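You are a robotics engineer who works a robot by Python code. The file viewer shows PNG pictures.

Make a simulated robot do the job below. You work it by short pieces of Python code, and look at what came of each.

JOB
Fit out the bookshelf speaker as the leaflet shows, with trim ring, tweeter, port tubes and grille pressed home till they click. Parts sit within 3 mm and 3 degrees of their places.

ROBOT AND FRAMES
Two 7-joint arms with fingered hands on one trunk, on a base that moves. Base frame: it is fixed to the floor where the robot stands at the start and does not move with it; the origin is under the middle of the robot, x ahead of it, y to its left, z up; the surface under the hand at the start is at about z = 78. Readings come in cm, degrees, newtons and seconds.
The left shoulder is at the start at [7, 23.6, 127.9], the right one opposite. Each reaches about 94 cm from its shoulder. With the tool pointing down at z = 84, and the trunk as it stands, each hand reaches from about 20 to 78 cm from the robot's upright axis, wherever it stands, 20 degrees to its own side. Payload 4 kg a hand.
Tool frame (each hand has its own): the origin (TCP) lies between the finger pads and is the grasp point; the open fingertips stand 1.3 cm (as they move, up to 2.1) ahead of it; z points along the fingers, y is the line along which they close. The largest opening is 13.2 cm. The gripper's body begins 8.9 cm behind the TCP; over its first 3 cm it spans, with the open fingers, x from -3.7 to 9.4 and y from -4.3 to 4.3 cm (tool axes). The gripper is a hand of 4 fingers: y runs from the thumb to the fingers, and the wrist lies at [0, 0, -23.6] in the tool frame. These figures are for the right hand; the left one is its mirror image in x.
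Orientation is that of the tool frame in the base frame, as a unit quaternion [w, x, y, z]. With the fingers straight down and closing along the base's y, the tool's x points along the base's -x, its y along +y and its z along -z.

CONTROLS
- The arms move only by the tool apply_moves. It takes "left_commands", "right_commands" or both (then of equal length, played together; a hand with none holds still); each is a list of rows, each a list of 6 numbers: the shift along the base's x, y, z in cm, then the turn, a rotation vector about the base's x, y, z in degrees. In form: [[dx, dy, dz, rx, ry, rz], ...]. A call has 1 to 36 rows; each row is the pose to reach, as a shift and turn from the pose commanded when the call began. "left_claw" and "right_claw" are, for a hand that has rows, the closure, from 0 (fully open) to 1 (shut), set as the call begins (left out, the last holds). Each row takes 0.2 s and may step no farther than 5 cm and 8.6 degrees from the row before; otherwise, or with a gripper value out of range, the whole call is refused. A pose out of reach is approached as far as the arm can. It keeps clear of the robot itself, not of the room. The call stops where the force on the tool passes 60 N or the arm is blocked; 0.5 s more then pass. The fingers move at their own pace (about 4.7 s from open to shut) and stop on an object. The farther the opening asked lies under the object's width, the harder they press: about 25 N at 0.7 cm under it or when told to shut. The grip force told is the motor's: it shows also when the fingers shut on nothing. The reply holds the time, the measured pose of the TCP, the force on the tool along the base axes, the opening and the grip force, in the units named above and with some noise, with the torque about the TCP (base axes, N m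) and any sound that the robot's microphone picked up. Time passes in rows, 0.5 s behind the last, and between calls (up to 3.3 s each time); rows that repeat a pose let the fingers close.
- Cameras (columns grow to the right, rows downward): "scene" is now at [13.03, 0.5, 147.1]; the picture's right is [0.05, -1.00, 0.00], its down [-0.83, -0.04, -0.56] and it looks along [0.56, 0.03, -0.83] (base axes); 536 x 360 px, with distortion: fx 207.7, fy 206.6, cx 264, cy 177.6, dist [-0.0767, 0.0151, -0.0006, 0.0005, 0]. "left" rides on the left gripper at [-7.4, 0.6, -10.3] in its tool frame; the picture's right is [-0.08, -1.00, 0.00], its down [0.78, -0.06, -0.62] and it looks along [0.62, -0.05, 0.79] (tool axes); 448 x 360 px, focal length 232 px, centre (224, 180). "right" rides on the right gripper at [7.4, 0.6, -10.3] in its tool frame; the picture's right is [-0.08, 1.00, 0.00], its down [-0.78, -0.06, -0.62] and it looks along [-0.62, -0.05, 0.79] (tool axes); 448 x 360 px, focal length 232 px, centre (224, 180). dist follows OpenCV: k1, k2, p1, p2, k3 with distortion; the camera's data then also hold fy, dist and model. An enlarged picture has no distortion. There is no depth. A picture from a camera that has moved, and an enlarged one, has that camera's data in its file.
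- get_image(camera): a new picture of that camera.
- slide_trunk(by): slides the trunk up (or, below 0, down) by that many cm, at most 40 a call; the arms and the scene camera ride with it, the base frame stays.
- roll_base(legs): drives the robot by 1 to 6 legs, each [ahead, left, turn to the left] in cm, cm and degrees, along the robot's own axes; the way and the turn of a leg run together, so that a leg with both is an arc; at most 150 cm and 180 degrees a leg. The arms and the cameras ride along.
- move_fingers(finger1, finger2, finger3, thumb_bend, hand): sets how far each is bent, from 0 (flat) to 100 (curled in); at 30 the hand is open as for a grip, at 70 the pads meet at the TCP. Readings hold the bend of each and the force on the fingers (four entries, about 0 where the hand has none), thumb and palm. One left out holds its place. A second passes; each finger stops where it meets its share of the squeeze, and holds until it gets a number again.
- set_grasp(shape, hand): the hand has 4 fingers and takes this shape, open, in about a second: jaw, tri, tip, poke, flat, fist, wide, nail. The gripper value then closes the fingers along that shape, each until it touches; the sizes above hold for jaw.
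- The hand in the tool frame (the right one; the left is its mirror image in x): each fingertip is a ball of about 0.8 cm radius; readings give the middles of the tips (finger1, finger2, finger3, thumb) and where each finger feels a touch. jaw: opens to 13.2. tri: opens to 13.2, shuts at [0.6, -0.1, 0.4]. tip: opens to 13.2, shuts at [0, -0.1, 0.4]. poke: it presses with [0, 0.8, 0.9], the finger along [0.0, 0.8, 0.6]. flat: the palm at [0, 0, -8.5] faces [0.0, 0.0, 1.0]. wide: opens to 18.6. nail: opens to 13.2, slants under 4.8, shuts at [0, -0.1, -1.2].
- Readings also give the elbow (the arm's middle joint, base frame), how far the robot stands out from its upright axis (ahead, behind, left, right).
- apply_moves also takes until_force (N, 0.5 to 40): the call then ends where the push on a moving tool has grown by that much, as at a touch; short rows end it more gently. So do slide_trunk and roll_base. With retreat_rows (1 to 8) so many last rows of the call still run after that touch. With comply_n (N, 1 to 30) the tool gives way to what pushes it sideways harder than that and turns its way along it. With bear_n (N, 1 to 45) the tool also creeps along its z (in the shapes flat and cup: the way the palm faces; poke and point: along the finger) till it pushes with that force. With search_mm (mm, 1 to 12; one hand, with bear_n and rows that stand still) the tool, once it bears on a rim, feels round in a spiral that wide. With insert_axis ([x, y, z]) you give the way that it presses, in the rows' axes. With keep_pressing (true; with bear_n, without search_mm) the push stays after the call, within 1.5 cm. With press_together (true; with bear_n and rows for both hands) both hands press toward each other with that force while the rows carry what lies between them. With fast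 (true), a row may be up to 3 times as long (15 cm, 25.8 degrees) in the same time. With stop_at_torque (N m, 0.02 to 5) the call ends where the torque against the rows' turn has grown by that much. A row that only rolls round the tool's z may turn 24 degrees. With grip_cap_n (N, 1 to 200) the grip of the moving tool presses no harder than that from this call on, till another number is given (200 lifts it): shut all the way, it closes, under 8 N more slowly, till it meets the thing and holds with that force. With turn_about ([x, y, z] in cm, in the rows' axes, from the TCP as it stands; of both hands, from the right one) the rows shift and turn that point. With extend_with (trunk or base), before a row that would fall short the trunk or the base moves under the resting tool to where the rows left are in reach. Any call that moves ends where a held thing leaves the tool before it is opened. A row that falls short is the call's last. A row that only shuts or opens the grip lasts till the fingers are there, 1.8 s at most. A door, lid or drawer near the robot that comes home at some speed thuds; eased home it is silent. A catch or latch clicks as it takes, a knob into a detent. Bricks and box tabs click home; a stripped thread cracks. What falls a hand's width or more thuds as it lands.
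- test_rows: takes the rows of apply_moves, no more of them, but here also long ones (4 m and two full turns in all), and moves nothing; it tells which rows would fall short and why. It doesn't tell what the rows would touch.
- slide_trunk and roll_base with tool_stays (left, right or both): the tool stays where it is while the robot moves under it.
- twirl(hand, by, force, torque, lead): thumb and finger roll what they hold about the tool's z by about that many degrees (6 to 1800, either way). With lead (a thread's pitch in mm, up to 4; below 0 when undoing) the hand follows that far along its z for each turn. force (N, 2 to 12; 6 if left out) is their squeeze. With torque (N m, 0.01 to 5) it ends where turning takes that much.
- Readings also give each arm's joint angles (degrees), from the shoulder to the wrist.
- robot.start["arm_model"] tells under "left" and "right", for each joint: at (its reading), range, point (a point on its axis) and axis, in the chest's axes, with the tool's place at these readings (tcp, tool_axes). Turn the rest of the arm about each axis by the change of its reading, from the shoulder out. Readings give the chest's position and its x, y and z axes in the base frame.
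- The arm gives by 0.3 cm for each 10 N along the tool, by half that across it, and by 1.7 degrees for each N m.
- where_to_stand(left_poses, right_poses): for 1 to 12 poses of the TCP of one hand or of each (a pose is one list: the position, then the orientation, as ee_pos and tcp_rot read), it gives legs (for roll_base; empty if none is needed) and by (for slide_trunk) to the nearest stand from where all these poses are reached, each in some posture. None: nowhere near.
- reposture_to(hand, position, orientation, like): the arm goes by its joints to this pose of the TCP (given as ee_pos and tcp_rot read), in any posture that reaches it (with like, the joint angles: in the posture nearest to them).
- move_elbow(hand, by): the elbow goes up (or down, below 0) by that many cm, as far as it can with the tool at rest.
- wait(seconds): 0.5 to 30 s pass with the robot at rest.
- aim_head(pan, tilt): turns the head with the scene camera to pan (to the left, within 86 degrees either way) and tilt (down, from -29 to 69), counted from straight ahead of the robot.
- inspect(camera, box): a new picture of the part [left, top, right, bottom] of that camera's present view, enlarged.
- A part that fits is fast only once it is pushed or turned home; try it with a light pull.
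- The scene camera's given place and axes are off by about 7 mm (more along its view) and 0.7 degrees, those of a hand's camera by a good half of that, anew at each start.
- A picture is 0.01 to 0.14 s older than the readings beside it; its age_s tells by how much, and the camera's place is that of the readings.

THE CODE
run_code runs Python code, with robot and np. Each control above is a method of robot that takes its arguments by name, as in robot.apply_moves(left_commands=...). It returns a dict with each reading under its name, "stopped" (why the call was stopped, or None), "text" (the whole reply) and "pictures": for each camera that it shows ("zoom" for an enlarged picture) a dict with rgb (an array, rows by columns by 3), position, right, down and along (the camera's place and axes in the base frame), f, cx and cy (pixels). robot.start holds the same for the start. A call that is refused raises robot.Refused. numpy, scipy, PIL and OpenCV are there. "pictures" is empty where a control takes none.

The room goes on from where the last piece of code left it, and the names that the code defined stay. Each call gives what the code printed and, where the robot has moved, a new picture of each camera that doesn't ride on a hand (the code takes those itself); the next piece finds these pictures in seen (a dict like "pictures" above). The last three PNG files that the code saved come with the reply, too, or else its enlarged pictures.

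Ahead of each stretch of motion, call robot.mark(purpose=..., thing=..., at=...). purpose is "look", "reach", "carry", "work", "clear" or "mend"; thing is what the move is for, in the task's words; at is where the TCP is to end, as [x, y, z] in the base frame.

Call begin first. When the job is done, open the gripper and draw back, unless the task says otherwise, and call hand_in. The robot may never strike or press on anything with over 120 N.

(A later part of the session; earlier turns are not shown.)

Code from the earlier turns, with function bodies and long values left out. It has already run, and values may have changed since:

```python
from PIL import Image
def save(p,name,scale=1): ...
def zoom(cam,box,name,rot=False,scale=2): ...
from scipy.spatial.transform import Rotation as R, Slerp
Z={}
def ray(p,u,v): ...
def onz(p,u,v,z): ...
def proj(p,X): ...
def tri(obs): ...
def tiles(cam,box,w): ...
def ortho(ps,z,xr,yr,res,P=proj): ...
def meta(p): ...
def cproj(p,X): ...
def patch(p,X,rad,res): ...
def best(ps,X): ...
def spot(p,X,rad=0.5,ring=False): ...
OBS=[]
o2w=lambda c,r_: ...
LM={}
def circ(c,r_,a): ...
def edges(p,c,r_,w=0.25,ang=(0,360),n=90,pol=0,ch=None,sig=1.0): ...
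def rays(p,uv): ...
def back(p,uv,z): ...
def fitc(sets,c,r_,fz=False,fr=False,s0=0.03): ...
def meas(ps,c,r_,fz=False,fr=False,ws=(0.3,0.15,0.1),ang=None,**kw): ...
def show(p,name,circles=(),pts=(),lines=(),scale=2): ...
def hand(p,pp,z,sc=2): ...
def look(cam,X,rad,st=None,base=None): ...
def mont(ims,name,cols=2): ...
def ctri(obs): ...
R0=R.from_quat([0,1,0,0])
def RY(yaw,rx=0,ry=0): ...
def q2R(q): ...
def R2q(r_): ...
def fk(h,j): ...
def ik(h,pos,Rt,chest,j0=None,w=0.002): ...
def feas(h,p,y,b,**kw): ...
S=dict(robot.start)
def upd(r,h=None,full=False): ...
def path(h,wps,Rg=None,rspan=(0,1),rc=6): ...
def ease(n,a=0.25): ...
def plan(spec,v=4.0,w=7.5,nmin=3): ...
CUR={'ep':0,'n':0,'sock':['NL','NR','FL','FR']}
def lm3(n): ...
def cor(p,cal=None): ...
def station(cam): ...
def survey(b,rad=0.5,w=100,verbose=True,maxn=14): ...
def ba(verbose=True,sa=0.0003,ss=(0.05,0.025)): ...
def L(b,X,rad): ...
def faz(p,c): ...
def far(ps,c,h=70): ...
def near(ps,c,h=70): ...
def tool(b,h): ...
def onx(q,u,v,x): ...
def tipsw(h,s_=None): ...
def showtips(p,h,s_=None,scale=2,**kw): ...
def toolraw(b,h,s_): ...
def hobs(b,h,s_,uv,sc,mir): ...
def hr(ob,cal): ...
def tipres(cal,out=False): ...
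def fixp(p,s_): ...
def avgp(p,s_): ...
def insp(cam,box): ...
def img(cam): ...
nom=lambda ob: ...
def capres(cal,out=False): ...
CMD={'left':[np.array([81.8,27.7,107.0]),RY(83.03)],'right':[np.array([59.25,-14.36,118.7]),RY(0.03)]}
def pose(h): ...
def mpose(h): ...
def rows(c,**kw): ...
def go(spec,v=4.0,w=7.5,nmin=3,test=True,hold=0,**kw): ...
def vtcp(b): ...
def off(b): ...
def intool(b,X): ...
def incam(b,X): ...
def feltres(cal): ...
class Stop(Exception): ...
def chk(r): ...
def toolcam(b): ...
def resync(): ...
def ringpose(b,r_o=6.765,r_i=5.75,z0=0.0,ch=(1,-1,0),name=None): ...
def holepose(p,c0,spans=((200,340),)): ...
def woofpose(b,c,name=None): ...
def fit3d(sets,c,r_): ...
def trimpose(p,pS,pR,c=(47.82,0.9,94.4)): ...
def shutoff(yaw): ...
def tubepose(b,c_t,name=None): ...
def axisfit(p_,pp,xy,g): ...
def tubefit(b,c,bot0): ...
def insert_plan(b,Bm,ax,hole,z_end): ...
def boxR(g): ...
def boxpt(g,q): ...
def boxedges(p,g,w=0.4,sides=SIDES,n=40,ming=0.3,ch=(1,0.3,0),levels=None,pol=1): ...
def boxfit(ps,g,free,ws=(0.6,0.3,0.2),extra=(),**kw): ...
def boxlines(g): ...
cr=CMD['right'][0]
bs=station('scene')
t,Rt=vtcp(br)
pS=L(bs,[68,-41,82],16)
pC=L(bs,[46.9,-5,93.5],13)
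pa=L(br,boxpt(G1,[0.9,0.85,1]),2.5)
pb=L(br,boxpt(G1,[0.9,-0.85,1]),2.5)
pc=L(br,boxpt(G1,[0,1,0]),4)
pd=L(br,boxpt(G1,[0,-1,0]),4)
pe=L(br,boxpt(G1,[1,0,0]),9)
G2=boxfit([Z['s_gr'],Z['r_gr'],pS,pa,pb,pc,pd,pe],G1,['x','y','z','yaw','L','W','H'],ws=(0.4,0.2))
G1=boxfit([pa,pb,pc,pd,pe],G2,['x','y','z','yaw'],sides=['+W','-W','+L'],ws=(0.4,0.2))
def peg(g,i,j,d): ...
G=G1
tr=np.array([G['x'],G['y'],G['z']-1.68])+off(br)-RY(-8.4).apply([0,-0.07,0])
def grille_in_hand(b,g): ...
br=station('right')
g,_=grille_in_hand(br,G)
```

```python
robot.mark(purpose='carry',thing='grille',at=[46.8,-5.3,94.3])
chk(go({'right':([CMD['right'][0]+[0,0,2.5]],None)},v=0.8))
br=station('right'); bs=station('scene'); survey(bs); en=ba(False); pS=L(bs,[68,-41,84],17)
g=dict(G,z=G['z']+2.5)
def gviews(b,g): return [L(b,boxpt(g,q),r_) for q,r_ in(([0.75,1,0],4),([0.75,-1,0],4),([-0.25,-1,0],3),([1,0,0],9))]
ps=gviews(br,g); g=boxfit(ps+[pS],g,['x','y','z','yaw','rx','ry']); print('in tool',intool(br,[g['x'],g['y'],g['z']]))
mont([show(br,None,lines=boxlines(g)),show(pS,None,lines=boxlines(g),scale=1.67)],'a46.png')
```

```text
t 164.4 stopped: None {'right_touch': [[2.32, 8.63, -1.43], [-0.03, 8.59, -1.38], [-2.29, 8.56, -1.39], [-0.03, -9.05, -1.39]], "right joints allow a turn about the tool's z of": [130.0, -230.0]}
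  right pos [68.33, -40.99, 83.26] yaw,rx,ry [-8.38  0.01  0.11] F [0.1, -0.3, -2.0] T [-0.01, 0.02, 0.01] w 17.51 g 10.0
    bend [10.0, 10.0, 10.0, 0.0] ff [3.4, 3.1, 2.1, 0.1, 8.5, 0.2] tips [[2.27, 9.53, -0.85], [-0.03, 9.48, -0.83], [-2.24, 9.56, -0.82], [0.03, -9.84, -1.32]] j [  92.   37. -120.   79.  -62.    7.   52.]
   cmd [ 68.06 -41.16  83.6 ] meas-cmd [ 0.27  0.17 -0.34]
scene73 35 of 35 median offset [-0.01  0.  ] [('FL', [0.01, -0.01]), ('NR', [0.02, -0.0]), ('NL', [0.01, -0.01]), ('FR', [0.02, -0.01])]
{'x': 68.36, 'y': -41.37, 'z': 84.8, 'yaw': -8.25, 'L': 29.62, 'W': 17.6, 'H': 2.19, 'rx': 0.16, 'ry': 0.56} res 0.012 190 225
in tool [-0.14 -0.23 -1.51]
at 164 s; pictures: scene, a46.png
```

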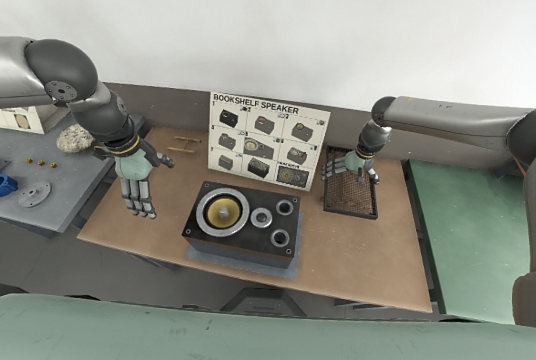

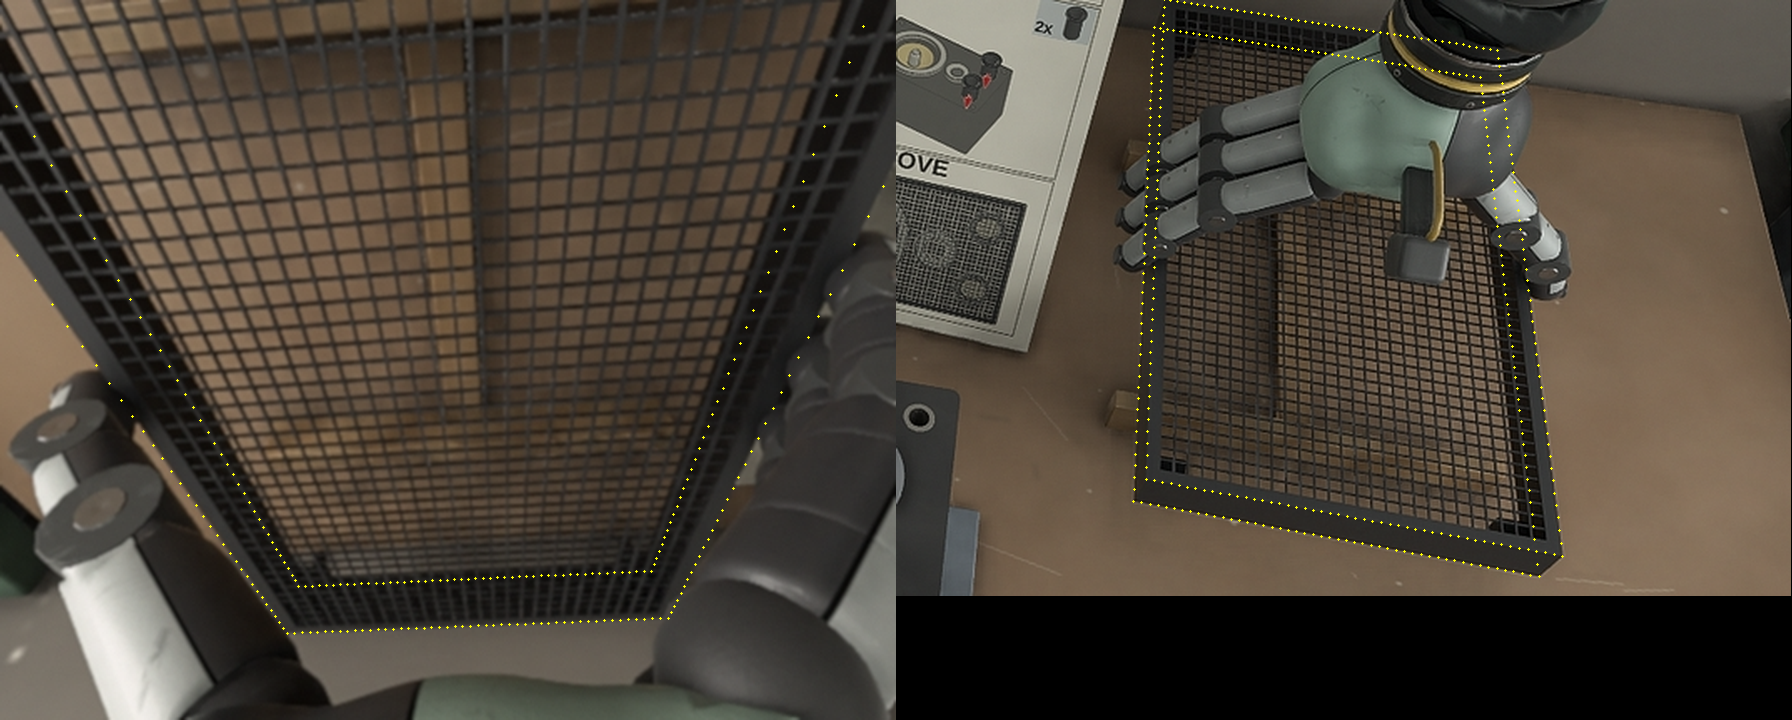

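```python
def base(st): m=dict([o[1] for o in OBS if o[3]==st][0]); m.update(f=231.9,cx=224.,cy=180.,st=st); return m
BL=ctri([(base('left3'),188,146.5),(base('left1'),283.5,172.5)])[0]; TL=ctri([(base('left3'),297.5,287),(base('left1'),443,311.5)])[0]; BR=ctri([(base('right5'),166,87),(base('right12'),215,63.5)])[0]
print(BL,TL,BR)
LEAF=np.array([BL+a*(TL-BL)+b*(BR-BL) for a in np.linspace(0,1,30) for b in np.linspace(0,1,40)])
SK=np.array([LM[n] for n in CUR['sock']]); CC=SK.mean(0); v=(SK[0]-SK[1])+(SK[2]-SK[3]); CY=np.degrees(np.arctan2(v[1],v[0])); print(CC,CY)
CABP=np.array([np.r_[CC,0]+R.from_euler('z',CY,degrees=True).apply([a,b,z]) for a in np.linspace(-15,15,31) for b in np.linspace(-9,9,19) for z in(80,85,88,91,93.4,94.5)])
from scipy.spatial import cKDTree
GP=np.array([[a-0.14,b-0.23,z] for a in np.linspace(-14.8,14.8,16) for b in np.linspace(-8.8,8.8,9) for z in(-1.5,1.9)]+[[a,b,-0.5] for a in(-3,0,3) for b in(-11,10.6)])
cr=CMD['right'][0]; yawc=CY+0.05; xy=CC-RY(CY).apply([-0.14,-0.23,0])[:2]+[-0.22,0.04]
spec={'right':([[60,-42,98.5],[49,-22,98.5],[xy[0],xy[1],98.5],[xy[0],xy[1],96.3]],RY(yawc,0.35,0.35),(0.22,0.85))}
c=plan(spec,3.0,6.0); rws=np.array(c['right_commands']); tl_,tc_=cKDTree(LEAF),cKDTree(CABP)
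cl_=[]
for rw in rws:
    P=cr+rw[:3]+(R.from_rotvec(np.radians(rw[3:]))*CMD['right'][1]).apply(GP); cl_.append((tl_.query(P)[0].min(),tc_.query(P)[0].min(),P[:,0].min(),P[:,1].max()))
print(np.array(cl_).T.round(1)); print(robot.test_rows(**c)['text'].split('\n')[0])
cl_=np.array(cl_)
if cl_[:,0].min()<1.5 or cl_[:-4,1].min()<1.3: raise Stop('tight')
chk(go(spec,3.0,6.0))
br=station('right'); bs=station('scene'); bl=station('left'); sock=CUR['sock']; CUR['sock']=[]
survey(bs); survey(bl); survey(br); CUR['sock']=sock; en=ba(False)
t,Rt=vtcp(br); c=t+Rt.apply([-0.14,-0.23,-1.5]); g=dict(G,x=c[0],y=c[1],z=c[2],yaw=CY); print(t,c,(Rt*R0.inv()).as_euler('zxy',degrees=True))
pS=L(bs,c,14)
mont([show(br,None,lines=boxlines(g),pts=[lm3(n) for n in sock]),show(pS,None,lines=boxlines(g),scale=1.67,pts=[lm3(n) for n in sock]),show(bl,None,lines=boxlines(g),pts=[lm3(n) for n in sock])],'a47.png')
```

```text
[73.84 13.79 78.49] [ 88.61  10.57 104.34] [ 64.94 -27.11  78.85]
[47.05 -5.07] 82.54550863677021
[[  2.9   3.    2.8   2.9   3.1   3.2   4.1   5.5   5.5   3.7   1.6   2.8
    4.    4.5   4.3   3.5   4.8   6.6   8.6  10.5  12.5  14.4  16.3  17.5
   17.7  18.2  18.7  19.   19.   18.7  18.5  18.5]
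 [  9.5   9.5   9.6   9.6   9.7  10.   10.2  10.4  10.7  10.6   9.5   8.5
    6.9   5.1   3.    2.2   2.2   2.2   2.1   2.1   2.1   2.1   2.1   2.1
    2.    2.    1.9   1.5   1.    0.4   0.    0.1]
 [ 52.2  52.   51.6  51.1  50.3  49.5  48.5  47.4  46.3  45.8  44.3  42.3
   40.6  39.1  37.9  36.8  35.8  35.1  34.6  34.4  34.5  34.9  35.6  36.5
   36.6  36.3  36.1  35.9  35.7  35.7  35.7  35.7]
 [-30.2 -30.3 -30.3 -30.4 -30.4 -30.5 -30.6 -30.7 -30.8 -30.5 -29.3 -27.5
  -24.3 -21.2 -18.2 -15.4 -12.7 -10.2  -7.7  -5.4  -3.2  -1.2   0.7   2.5
    4.2   6.3   8.1   9.6  10.6  10.8  10.8  10.8]]
every row is in reach
t 171.8 stopped: None {'right_touch': [[2.28, 8.58, -1.43], [-0.05, 8.66, -1.43], [-2.28, 8.56, -1.38], [0.03, -9.06, -1.4]], "right joints allow a turn about the tool's z of": [140.0, -210.0]}
  right pos [46.65, -5.2, 96.07] yaw,rx,ry [82.71  0.31 -0.18] F [-0.2, 0.2, -1.8] T [0.04, 0.0, 0.03] w 17.54 g 10.0
    bend [10.0, 10.0, 10.0, 0.0] ff [2.9, 2.8, 2.6, 0.0, 8.2, 0.0] tips [[2.27, 9.53, -0.85], [-0.03, 9.48, -0.83], [-2.24, 9.56, -0.82], [0.03, -9.84, -1.32]] j [ 109.   -1. -109.  112.  -65.   11.   30.]
   cmd [46.58 -5.14 96.3 ] meas-cmd [ 0.07 -0.06 -0.23]
scene75 30 of 30 median offset [0. 0.] []
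left76 9 of 9 median offset [0.03 0.02] []
[46.66 -5.2  96.07] [46.9  -5.1  97.57] [82.58  0.43 -0.09]
at 172 s; pictures: scene, a47.png
```

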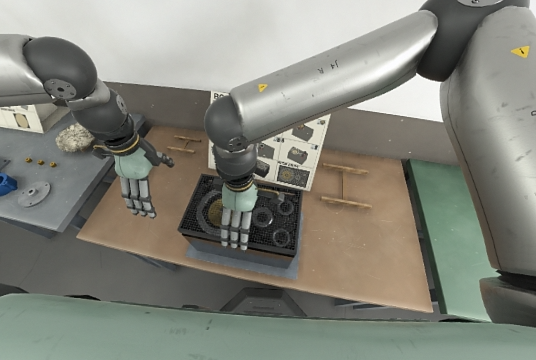

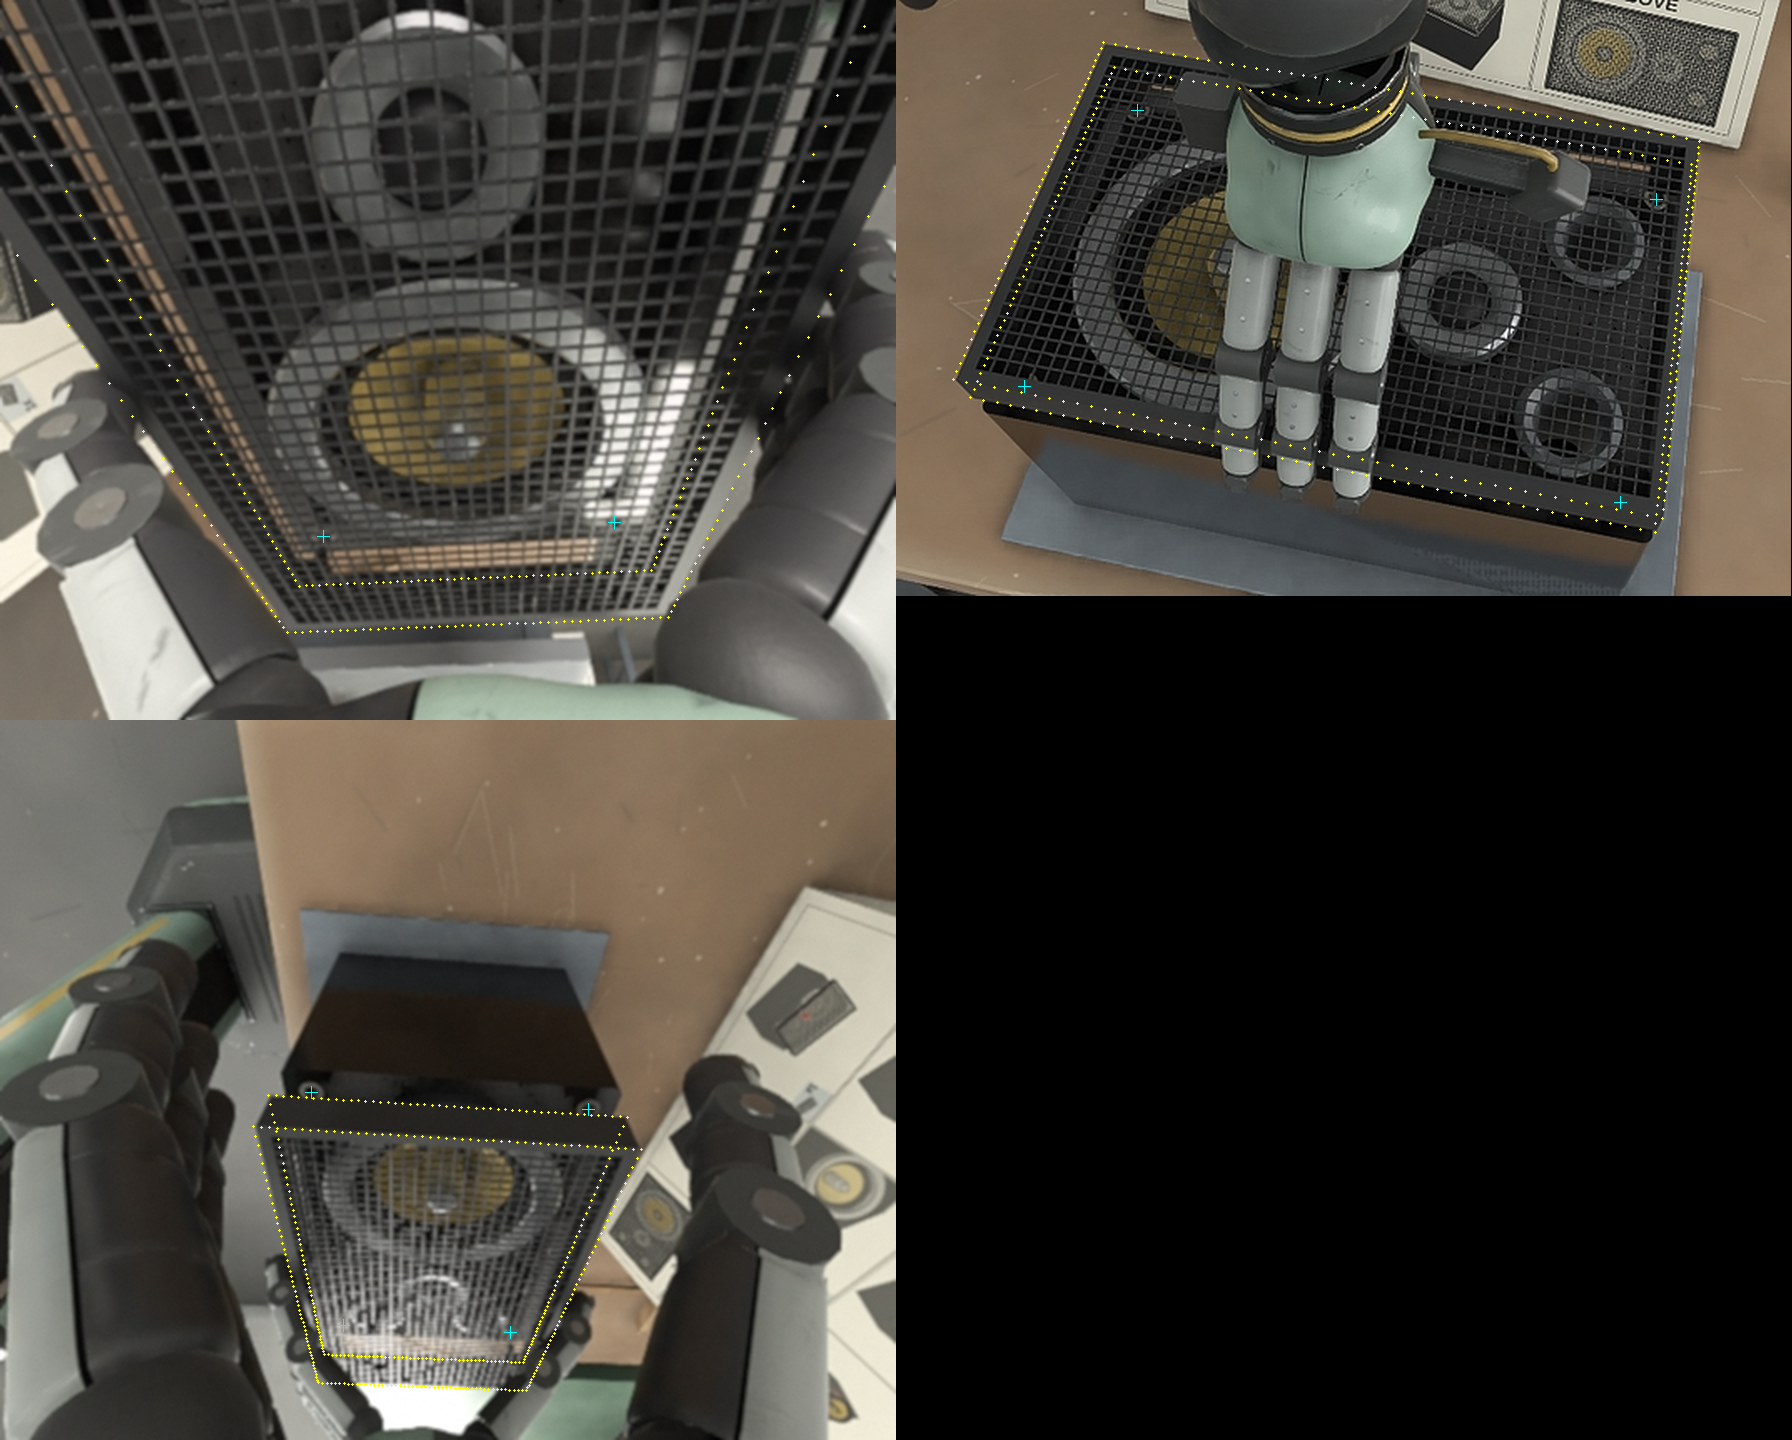

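```python
def gcorners(g):
    return [L(bs,boxpt(g,[0.85*i,0.75*j,0.5]),5) for i in(1,-1) for j in(1,-1)]+[L(bl,boxpt(g,[0.9,0.85*j,0.7]),3.5) for j in(1,-1)]
ps=gcorners(g)
g1=boxfit(ps,g,['x','y','z','yaw','rx','ry'],ws=(0.3,0.2,0.15),pol=0)
print('offset to sockets',CC-[g1['x'],g1['y']],CY-g1['yaw'])
mont([np.clip(show(q_,None,lines=boxlines(g1),pts=[lm3(n) for n in sock],scale=1.25).astype(float)*1.4,0,255).astype(np.uint8) for q_ in ps],'a48.png',3)
```

```text
{'x': 46.95, 'y': -5.15, 'z': 97.49, 'yaw': 82.65, 'L': 29.62, 'W': 17.6, 'H': 2.19, 'rx': -0.16, 'ry': -0.12} res 0.009 177 200
offset to sockets [0.1  0.08] -0.1083436918493419
at 172 s; pictures: none, as the robot has not moved
```

View /workdir/runs/start0/a48.png

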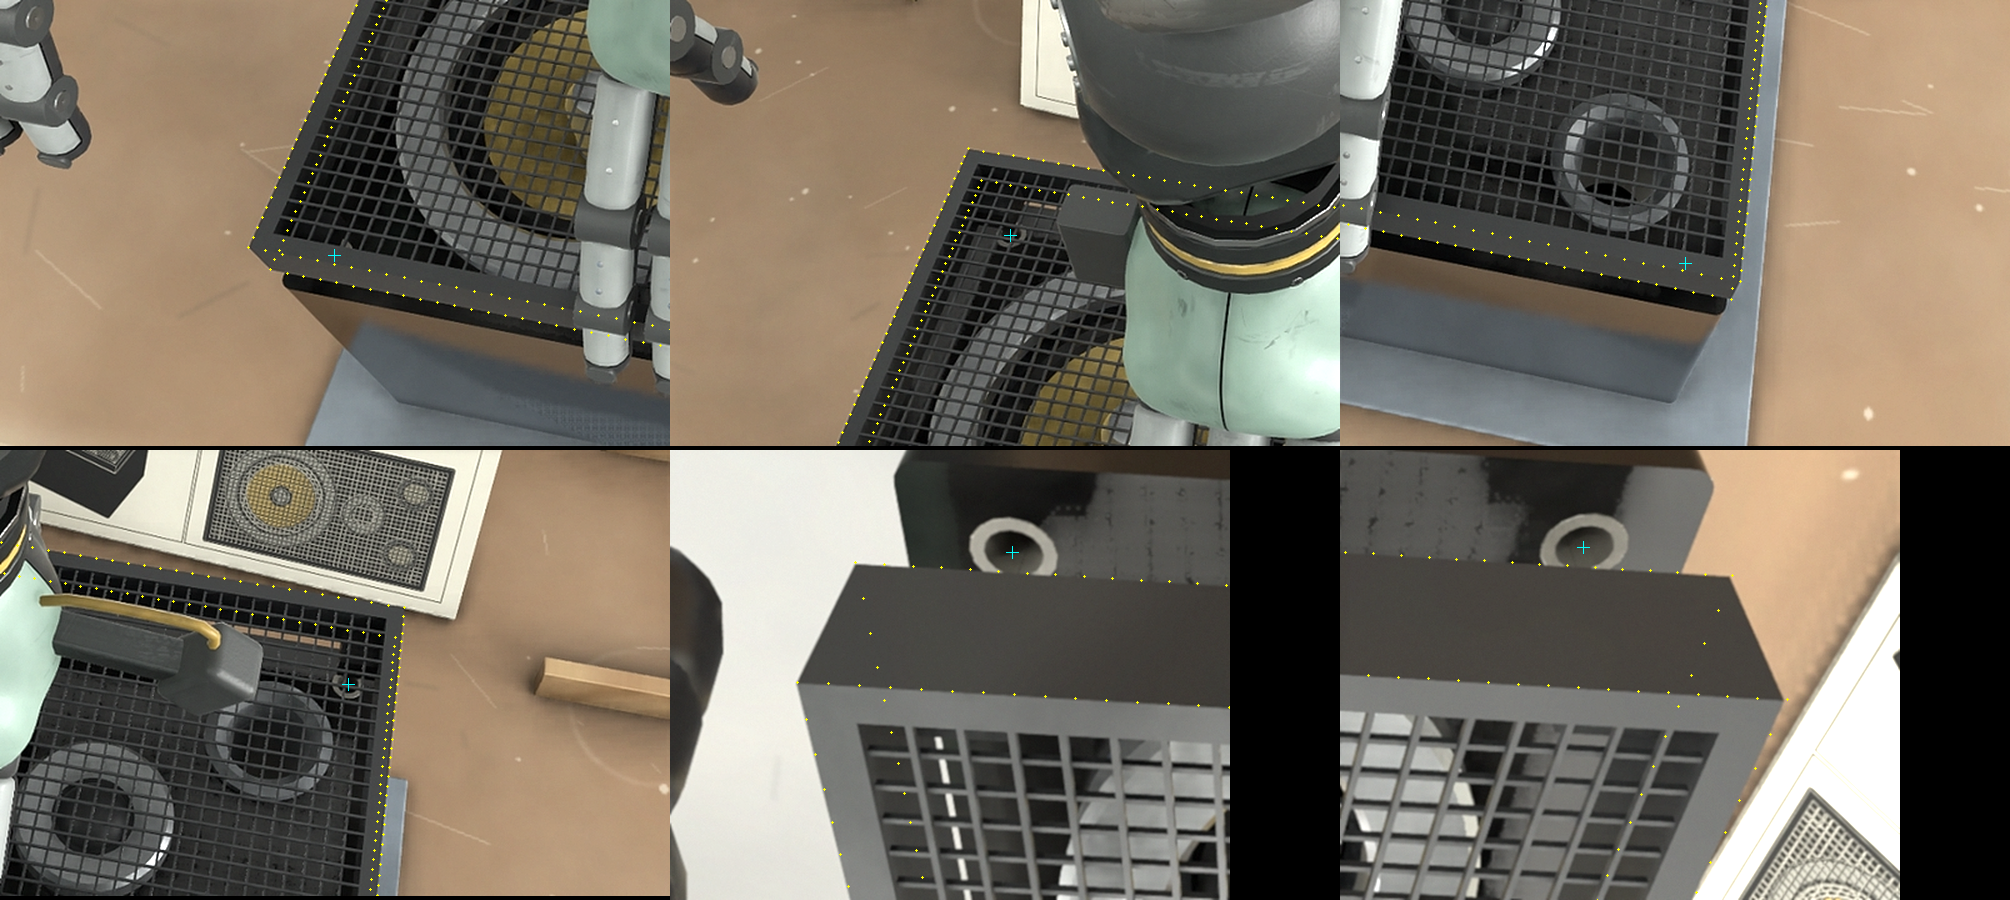

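```python
t=CMD['right'][0]+[0.11,0.08,0]; Rn=R.from_rotvec(np.radians([0.12,0.1,-0.1]))*CMD['right'][1]
r=go({'right':([t-[0,0,0.4],t-[0,0,2.1]],Rn,(0,0.2),0.1)},v=0.3,until_force=5)
ps=gcorners(dict(g1,z=95.8)); g2=boxfit(ps,dict(g1,x=CC[0],y=CC[1],z=95.85,yaw=CY),['x','y','z','yaw','rx','ry'],ws=(0.3,0.2,0.15),pol=0,levels=0)
print('offset',CC-[g2['x'],g2['y']],CY-g2['yaw'])
mont([np.clip(show(q_,None,lines=boxlines(g2),scale=1.1).astype(float)*1.4,0,255).astype(np.uint8) for q_ in ps],'a49.png',3)
```

```text
t 174.4 stopped: stopped in row 10 (right hand): the force on the tool changed by as much as was asked; the commanded pose now lies on the row's line, as far along as the tool got {'right_touch': [[2.32, 8.59, -1.36], [0.05, 8.57, -1.4], [-2.3, 8.58, -1.38], [-0.03, -8.99, -1.39]], "right joints allow a turn about the tool's z of": [140.0, -210.0], 'stopped in row 10 (right hand)': "the force on the tool changed by as much as was asked; the commanded pose now lies on the row's line, as far along as the tool got"}
  right pos [46.87, -5.1, 94.33] yaw,rx,ry [82.71  0.4  -0.11] F [0.2, 0.5, 0.6] T [0.0, 0.07, 0.0] w 17.55 g 9.9
    bend [10.0, 10.0, 10.0, 0.0] ff [2.7, 2.6, 3.2, 0.1, 8.4, 0.1] tips [[2.27, 9.53, -0.85], [-0.03, 9.48, -0.83], [-2.24, 9.56, -0.82], [0.03, -9.84, -1.32]] j [ 107.   -2. -110.  110.  -64.    9.   29.]
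   (planned end [46.69 -5.06 94.2 ] )
   cmd [46.69 -5.06 94.2 ] meas-cmd [ 0.18 -0.04  0.13]
{'x': 47.09, 'y': -5.05, 'z': 95.71, 'yaw': 82.69, 'L': 29.62, 'W': 17.6, 'H': 2.19, 'rx': 0.29, 'ry': -0.05} res 0.014 192 209
offset [-0.04 -0.02] -0.1487569293697959
at 174 s; pictures: scene, a49.png
```

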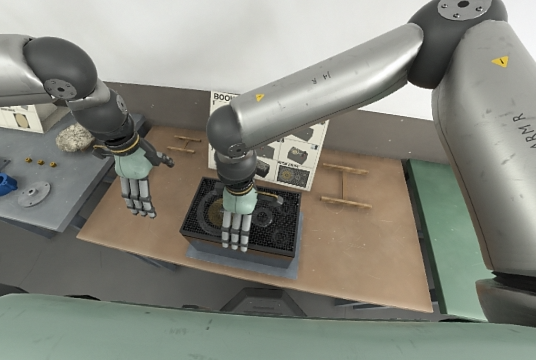

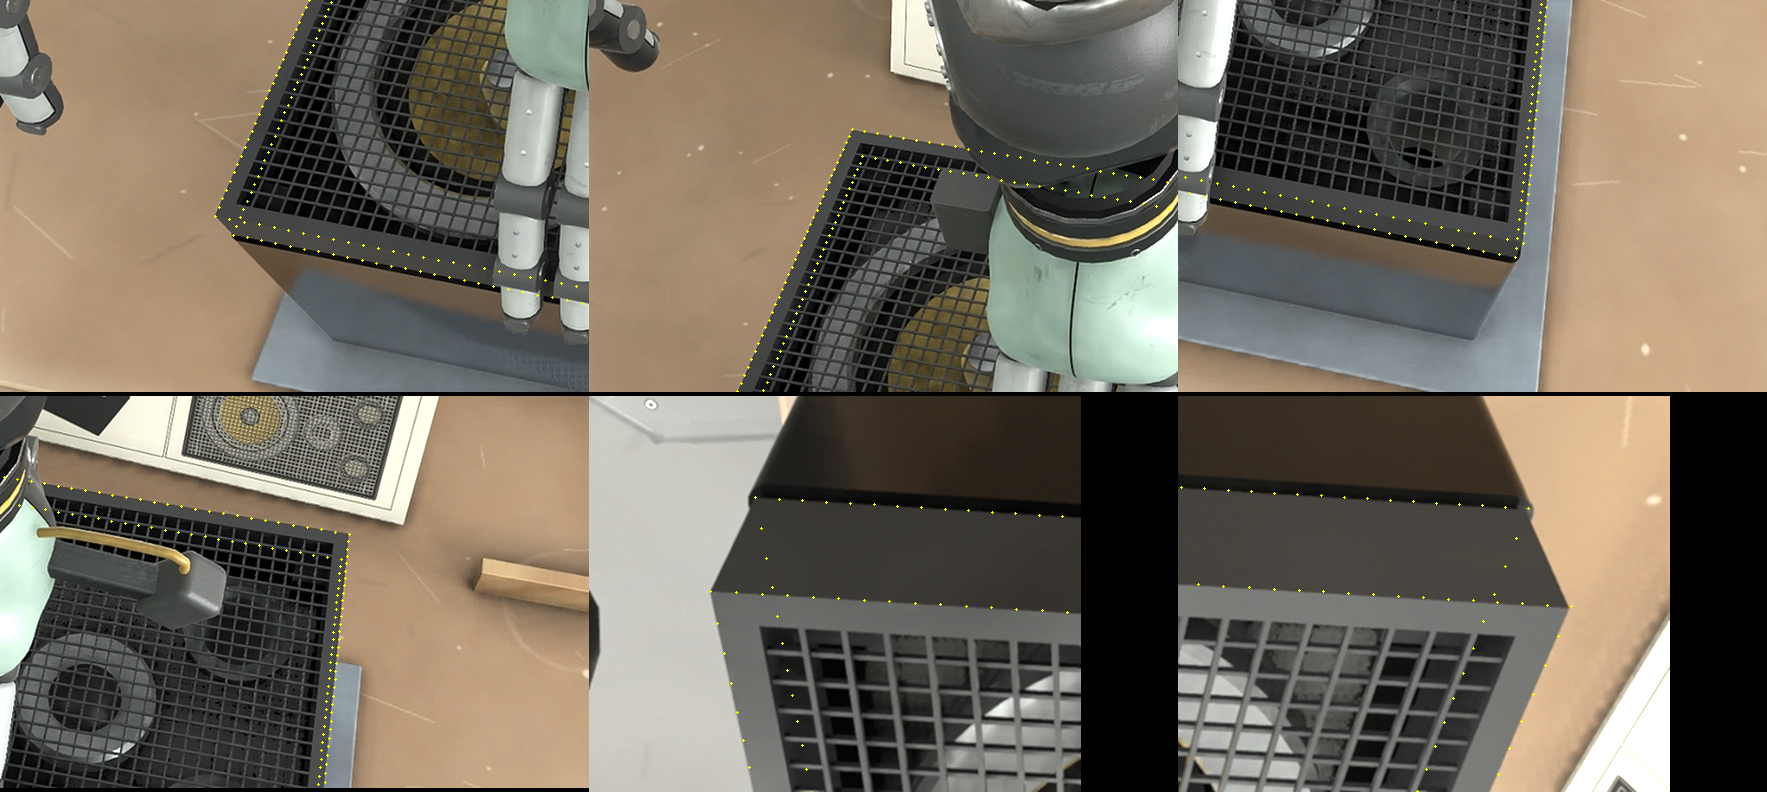

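```python
robot.mark(purpose='clear',thing='grille',at=[46.7,-5.5,97.6])
chk(rows({'right_commands':[[0,0,0,0,0,0],[0,0,0.1,0,0,0],[0,0,0.7,0,0,0],[0,0,1.9,0,0,0],[0,-0.3,3.0,0,0,0],[-0.1,-1,3.6,0,0,0]]},right_claw=0))
u=np.array([np.cos(np.radians(CY)),np.sin(np.radians(CY))])
tl=np.r_[CC+14.52*u,97.5]+off(bl); tr=np.r_[CC-14.52*u,97.5]+[-0.17,0.05,0.15]
robot.mark(purpose='work',thing='grille',at=[float(v) for v in np.r_[CC-14.5*u,96.9]])
ax_=np.r_[u[1],-u[0],0]
chk(go({'left':([tl+[0,0,1.5],tl],R.from_rotvec(np.radians(-4)*ax_)*RY(82.75,0.2,-0.2)),'right':([tr+[0,0,0.9],tr],R.from_rotvec(np.radians(4)*ax_)*RY(82.6,0,0.3))},v=3,right_claw=0.29,grip_cap_n=200))
bl=station('left'); br=station('right'); bs=station('scene'); CUR['sock']=[]; survey(bs); survey(bl); survey(br); CUR['sock']=sock; en=ba(False)
for h,b in(('left',bl),('right',br)):
    t,Rt=vtcp(b); P=t+Rt.apply(S[h+'_fingertips']); print(h,np.c_[(P[:,:2]-CC)@u,(P[:,:2]-CC)@ax_[:2],P[:,2]].round(2).tolist())
pS0=L(bs,np.r_[CC,95],14); g3=boxfit([pS0],g2,['x','y','z','yaw'],ws=(0.2,0.15),pol=0,levels=0)
mont([show(bl,None),show(br,None),show(pS0,None,scale=1.67)],'a50.png')
```

```text
t 176.8 stopped: None {"right joints allow a turn about the tool's z of": [140.0, -210.0]}
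  right pos [46.72, -6.09, 97.74] yaw,rx,ry [82.21  0.41  0.05] F [-0.1, -0.1, 0.6] T [0.02, 0.0, -0.01] w 18.48 g 0.0
    bend [2.0, 3.0, 2.0, 0.0] ff [0.0, 0.0, 0.0, 0.1, 0.1, 0.1] tips [[2.33, 10.19, -1.25], [0.03, 10.22, -1.18], [-2.3, 10.2, -1.27], [-0.04, -10.25, -1.62]] j [ 110.    1. -107.  113.  -66.   12.   30.]
   cmd [46.59 -6.06 97.8 ] meas-cmd [ 0.13 -0.03 -0.06]
t 178.7 stopped: None {"left joints allow a turn about the tool's z of": [150.0, -190.0], "right joints allow a turn about the tool's z of": [150.0, -200.0]}
  left pos [49.06, 9.39, 97.44] yaw,rx,ry [82.61 -3.79  0.33] F [-0.1, -0.6, 0.7] T [0.0, -0.02, -0.01] w 13.13 g 0.0
    bend [30.0, 30.0, 30.0, 31.0] ff [0.1, 0.0, 0.1, 0.1, 0.1, 0.0] tips [[-2.26, 7.39, 0.43], [0.06, 7.4, 0.45], [2.31, 7.39, 0.49], [0.0, -7.47, 0.23]] j [ 117.   50. -121.  133.  -68.    7.  -18.]
  right pos [44.99, -19.43, 97.65] yaw,rx,ry [82.6   4.02 -0.59] F [0.2, -0.4, 0.4] T [-0.03, 0.03, -0.01] w 13.18 g 0.0
    bend [30.0, 30.0, 30.0, 30.0] ff [0.0, 0.0, 0.0, 0.1, 0.1, 0.0] tips [[2.35, 7.35, 0.5], [0.05, 7.36, 0.4], [-2.28, 7.34, 0.52], [0.03, -7.61, 0.25]] j [ 112.   26. -111.  135.  -65.    4.   25.]
   cmd [48.89  9.47 97.56] meas-cmd [ 0.17 -0.08 -0.12]
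   cmd [ 45.   -19.42  97.65] meas-cmd [-0.01 -0.01  0.  ]
scene79 22 of 22 median offset [-0.    0.01] []
left77 5 of 5 median offset [-0.    0.04] []
right78 5 of 5 median offset [-0.06 -0.09] []
left [[16.77, -7.29, 96.97], [14.45, -7.31, 97.11], [12.21, -7.3, 97.22], [14.52, 7.56, 97.32]]
right [[-16.86, -7.41, 96.97], [-14.57, -7.42, 97.23], [-12.23, -7.4, 97.27], [-14.55, 7.55, 97.4]]
{'x': 47.1, 'y': -5.08, 'z': 95.68, 'yaw': 82.57, 'L': 29.62, 'W': 17.6, 'H': 2.19, 'rx': 0.29, 'ry': -0.05} res 0.018 101 155
at 179 s; pictures: scene, a50.png
```

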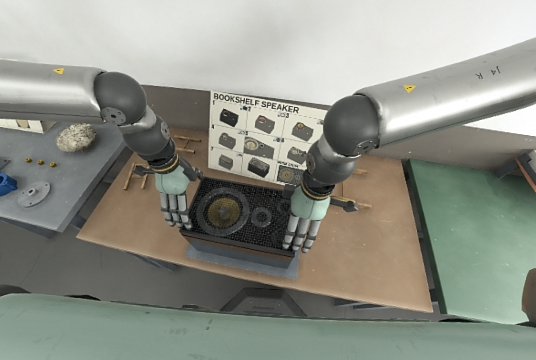

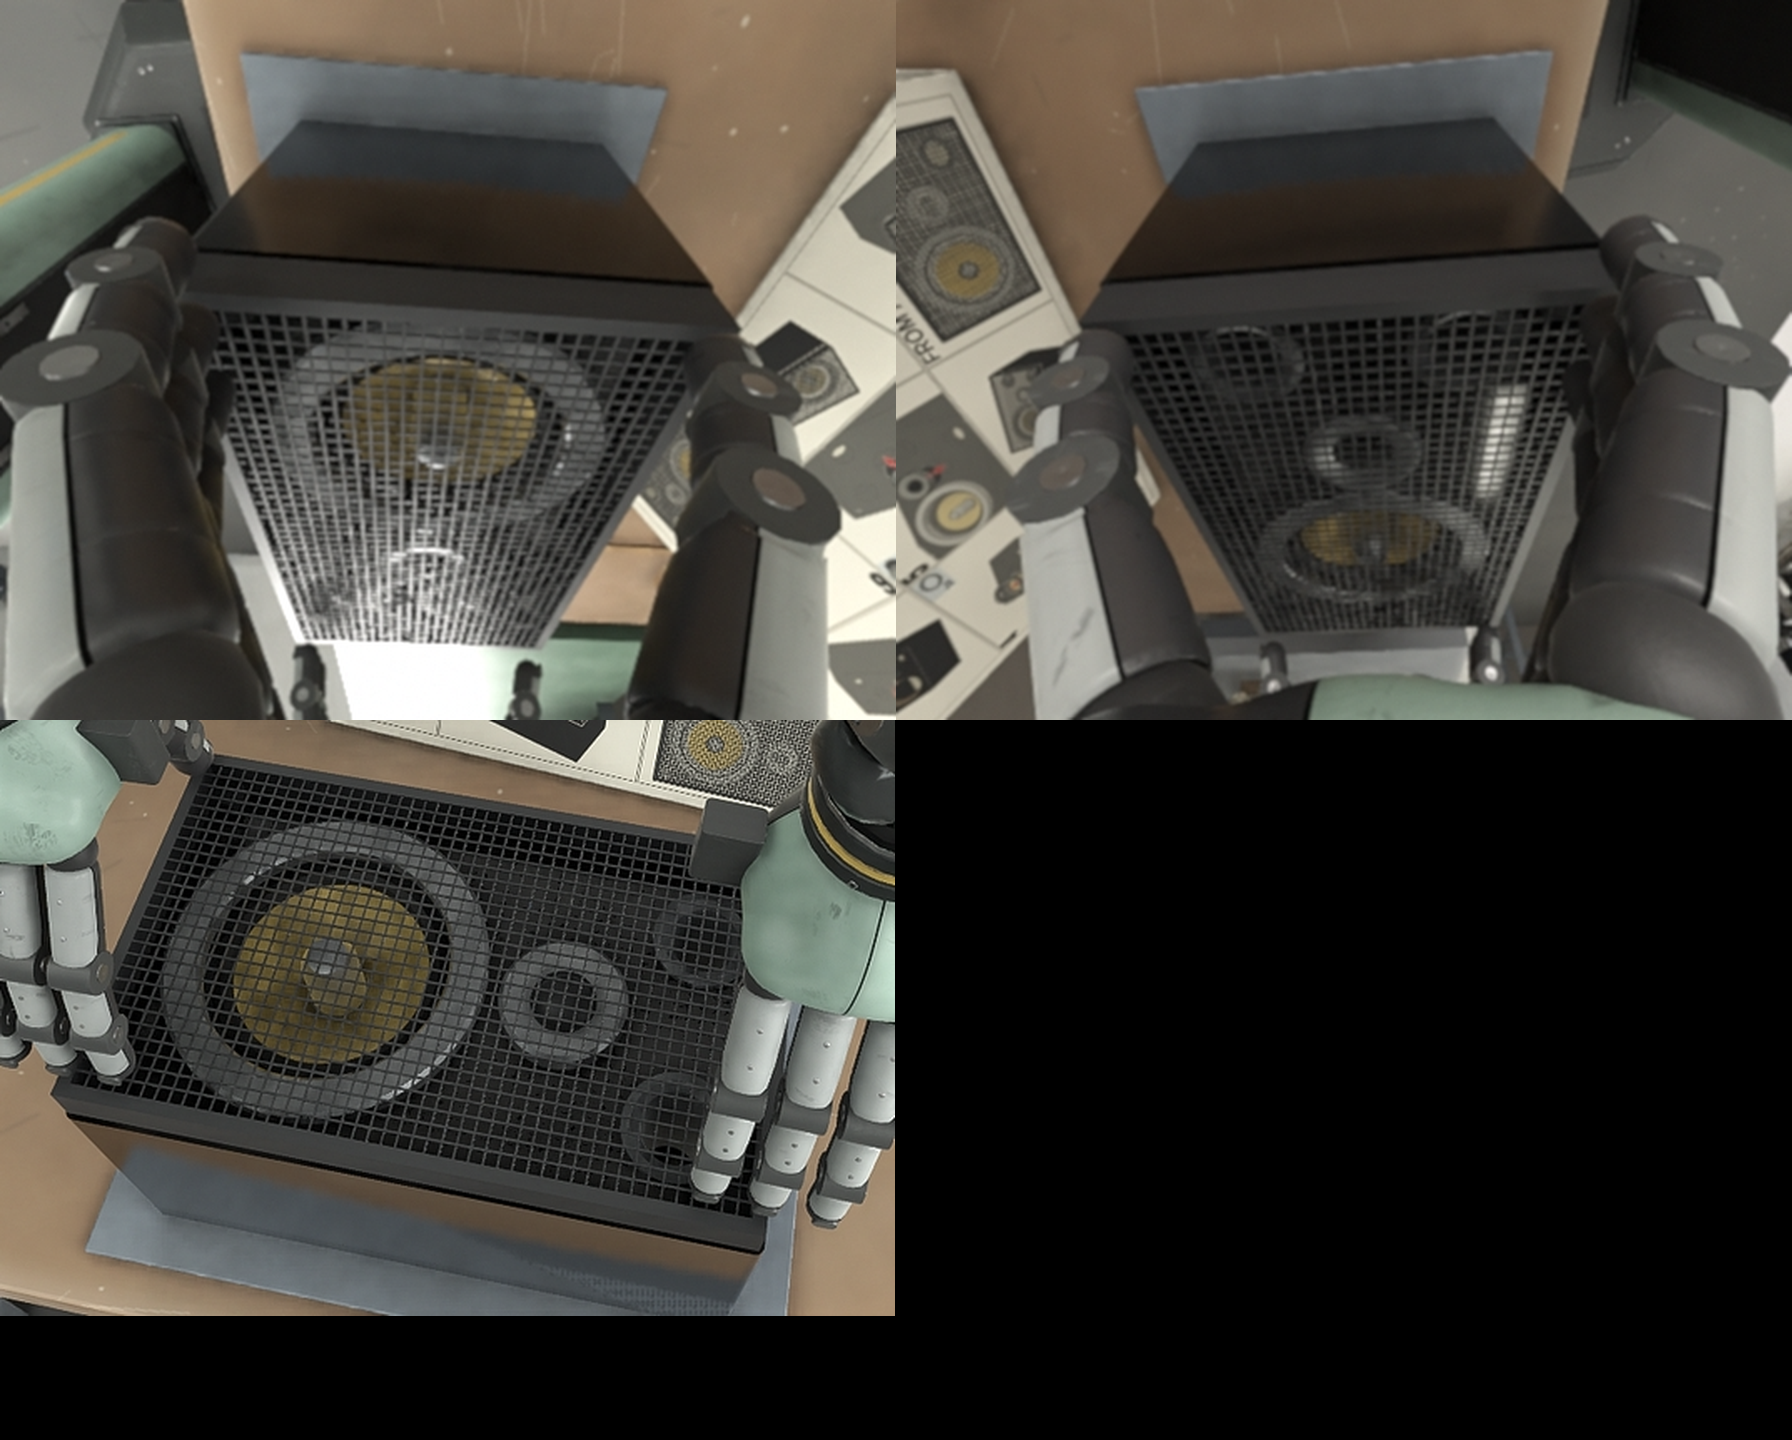

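```python
def endviews(): return [L(b,boxpt(g2,[s_*1.0,0.4*j,0.7]),4) for b,s_ in((bl,1),(br,-1)) for j in(1,-1)]
E0=endviews()
r=rows({'left_commands':[[0,-0.04,-0.2*(i+1),0,0,0] for i in range(14)],'right_commands':[[0,0.1,-0.08-0.2*(i+1),0,0,0] for i in range(14)]},until_force=28); print(r.get('heard'))
bl=station('left'); br=station('right'); bs=station('scene'); CUR['sock']=[]; survey(bs); survey(bl); survey(br); CUR['sock']=sock; en=ba(False)
E1=endviews(); pS1=L(bs,np.r_[CC,95],14); g4=boxfit([pS1]+E1,dict(g2,z=95.62,rx=0,ry=0),['x','y','z','yaw','rx','ry'],ws=(0.2,0.15),pol=0,levels=0)
mont([np.clip(show(q_,None,scale=1).astype(float)*1.6,0,255).astype(np.uint8) for q_ in E0+E1],'a51.png',4)
```

```text
t 181.4 stopped: stopped in row 11 (left hand): the force on the tool changed by as much as was asked; the commanded pose now lies on the row's line, as far along as the tool got {'left_touch': [None, [-0.17, 7.47, 1.11], [2.29, 7.42, 1.26], [-0.09, -7.57, 1.21]], 'right_touch': [None, [0.05, 7.52, 1.2], [-2.18, 7.14, 1.32], [0.13, -7.33, 1.24]], "left joints allow a turn about the tool's z of": [150.0, -190.0], "right joints allow a turn about the tool's z of": [150.0, -200.0], 'heard': 'snap', 'stopped in row 11 (left hand)': "the force on the tool changed by as much as was asked; the commanded pose now lies on the row's line, as far along as the tool got"}
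  left pos [49.08, 9.14, 96.7] yaw,rx,ry [82.52 -3.64  0.32] F [-0.4, 0.9, 4.8] T [0.01, 0.11, -0.02] w 13.25 g 0.2
    bend [30.0, 30.0, 30.0, 29.0] ff [0.1, 2.6, 0.5, 0.0, 1.8, 0.0] tips [[-2.26, 7.39, 0.43], [0.06, 7.4, 0.45], [2.33, 7.43, 0.56], [0.03, -7.56, 0.28]] j [ 116.   50. -121.  132.  -68.    6.  -18.]
  right pos [45.31, -19.33, 96.8] yaw,rx,ry [82.43  4.17 -0.76] F [1.7, 0.5, 6.5] T [-0.02, -0.17, -0.02] w 13.17 g 7.3
    bend [32.0, 29.0, 31.0, 30.0] ff [0.0, 1.4, 0.6, 0.1, 3.9, 0.1] tips [[2.27, 7.04, 0.66], [-0.01, 7.49, 0.53], [-2.33, 7.2, 0.65], [-0.03, -7.36, 0.4]] j [ 111.   26. -112.  134.  -65.    3.   24.]
   (planned end [48.89  9.43 94.76] )
   cmd [48.89  9.14 96.7 ] meas-cmd [0.19 0.   0.  ]
   (planned end [ 45.   -19.32  94.77] )
   cmd [ 45.31 -19.32  96.8 ] meas-cmd [ 0.   -0.01  0.  ]
snap
scene82 22 of 22 median offset [-0.    0.01] []
left80 4 of 4 median offset [-0.07 -0.06] []
right81 4 of 4 median offset [-0.05  0.11] []
{'x': 47.05, 'y': -5.08, 'z': 95.7, 'yaw': 82.38, 'L': 29.62, 'W': 17.6, 'H': 2.19, 'rx': -0.08, 'ry': 0.18} res 0.011 175 227
at 181 s; pictures: scene, a51.png
```

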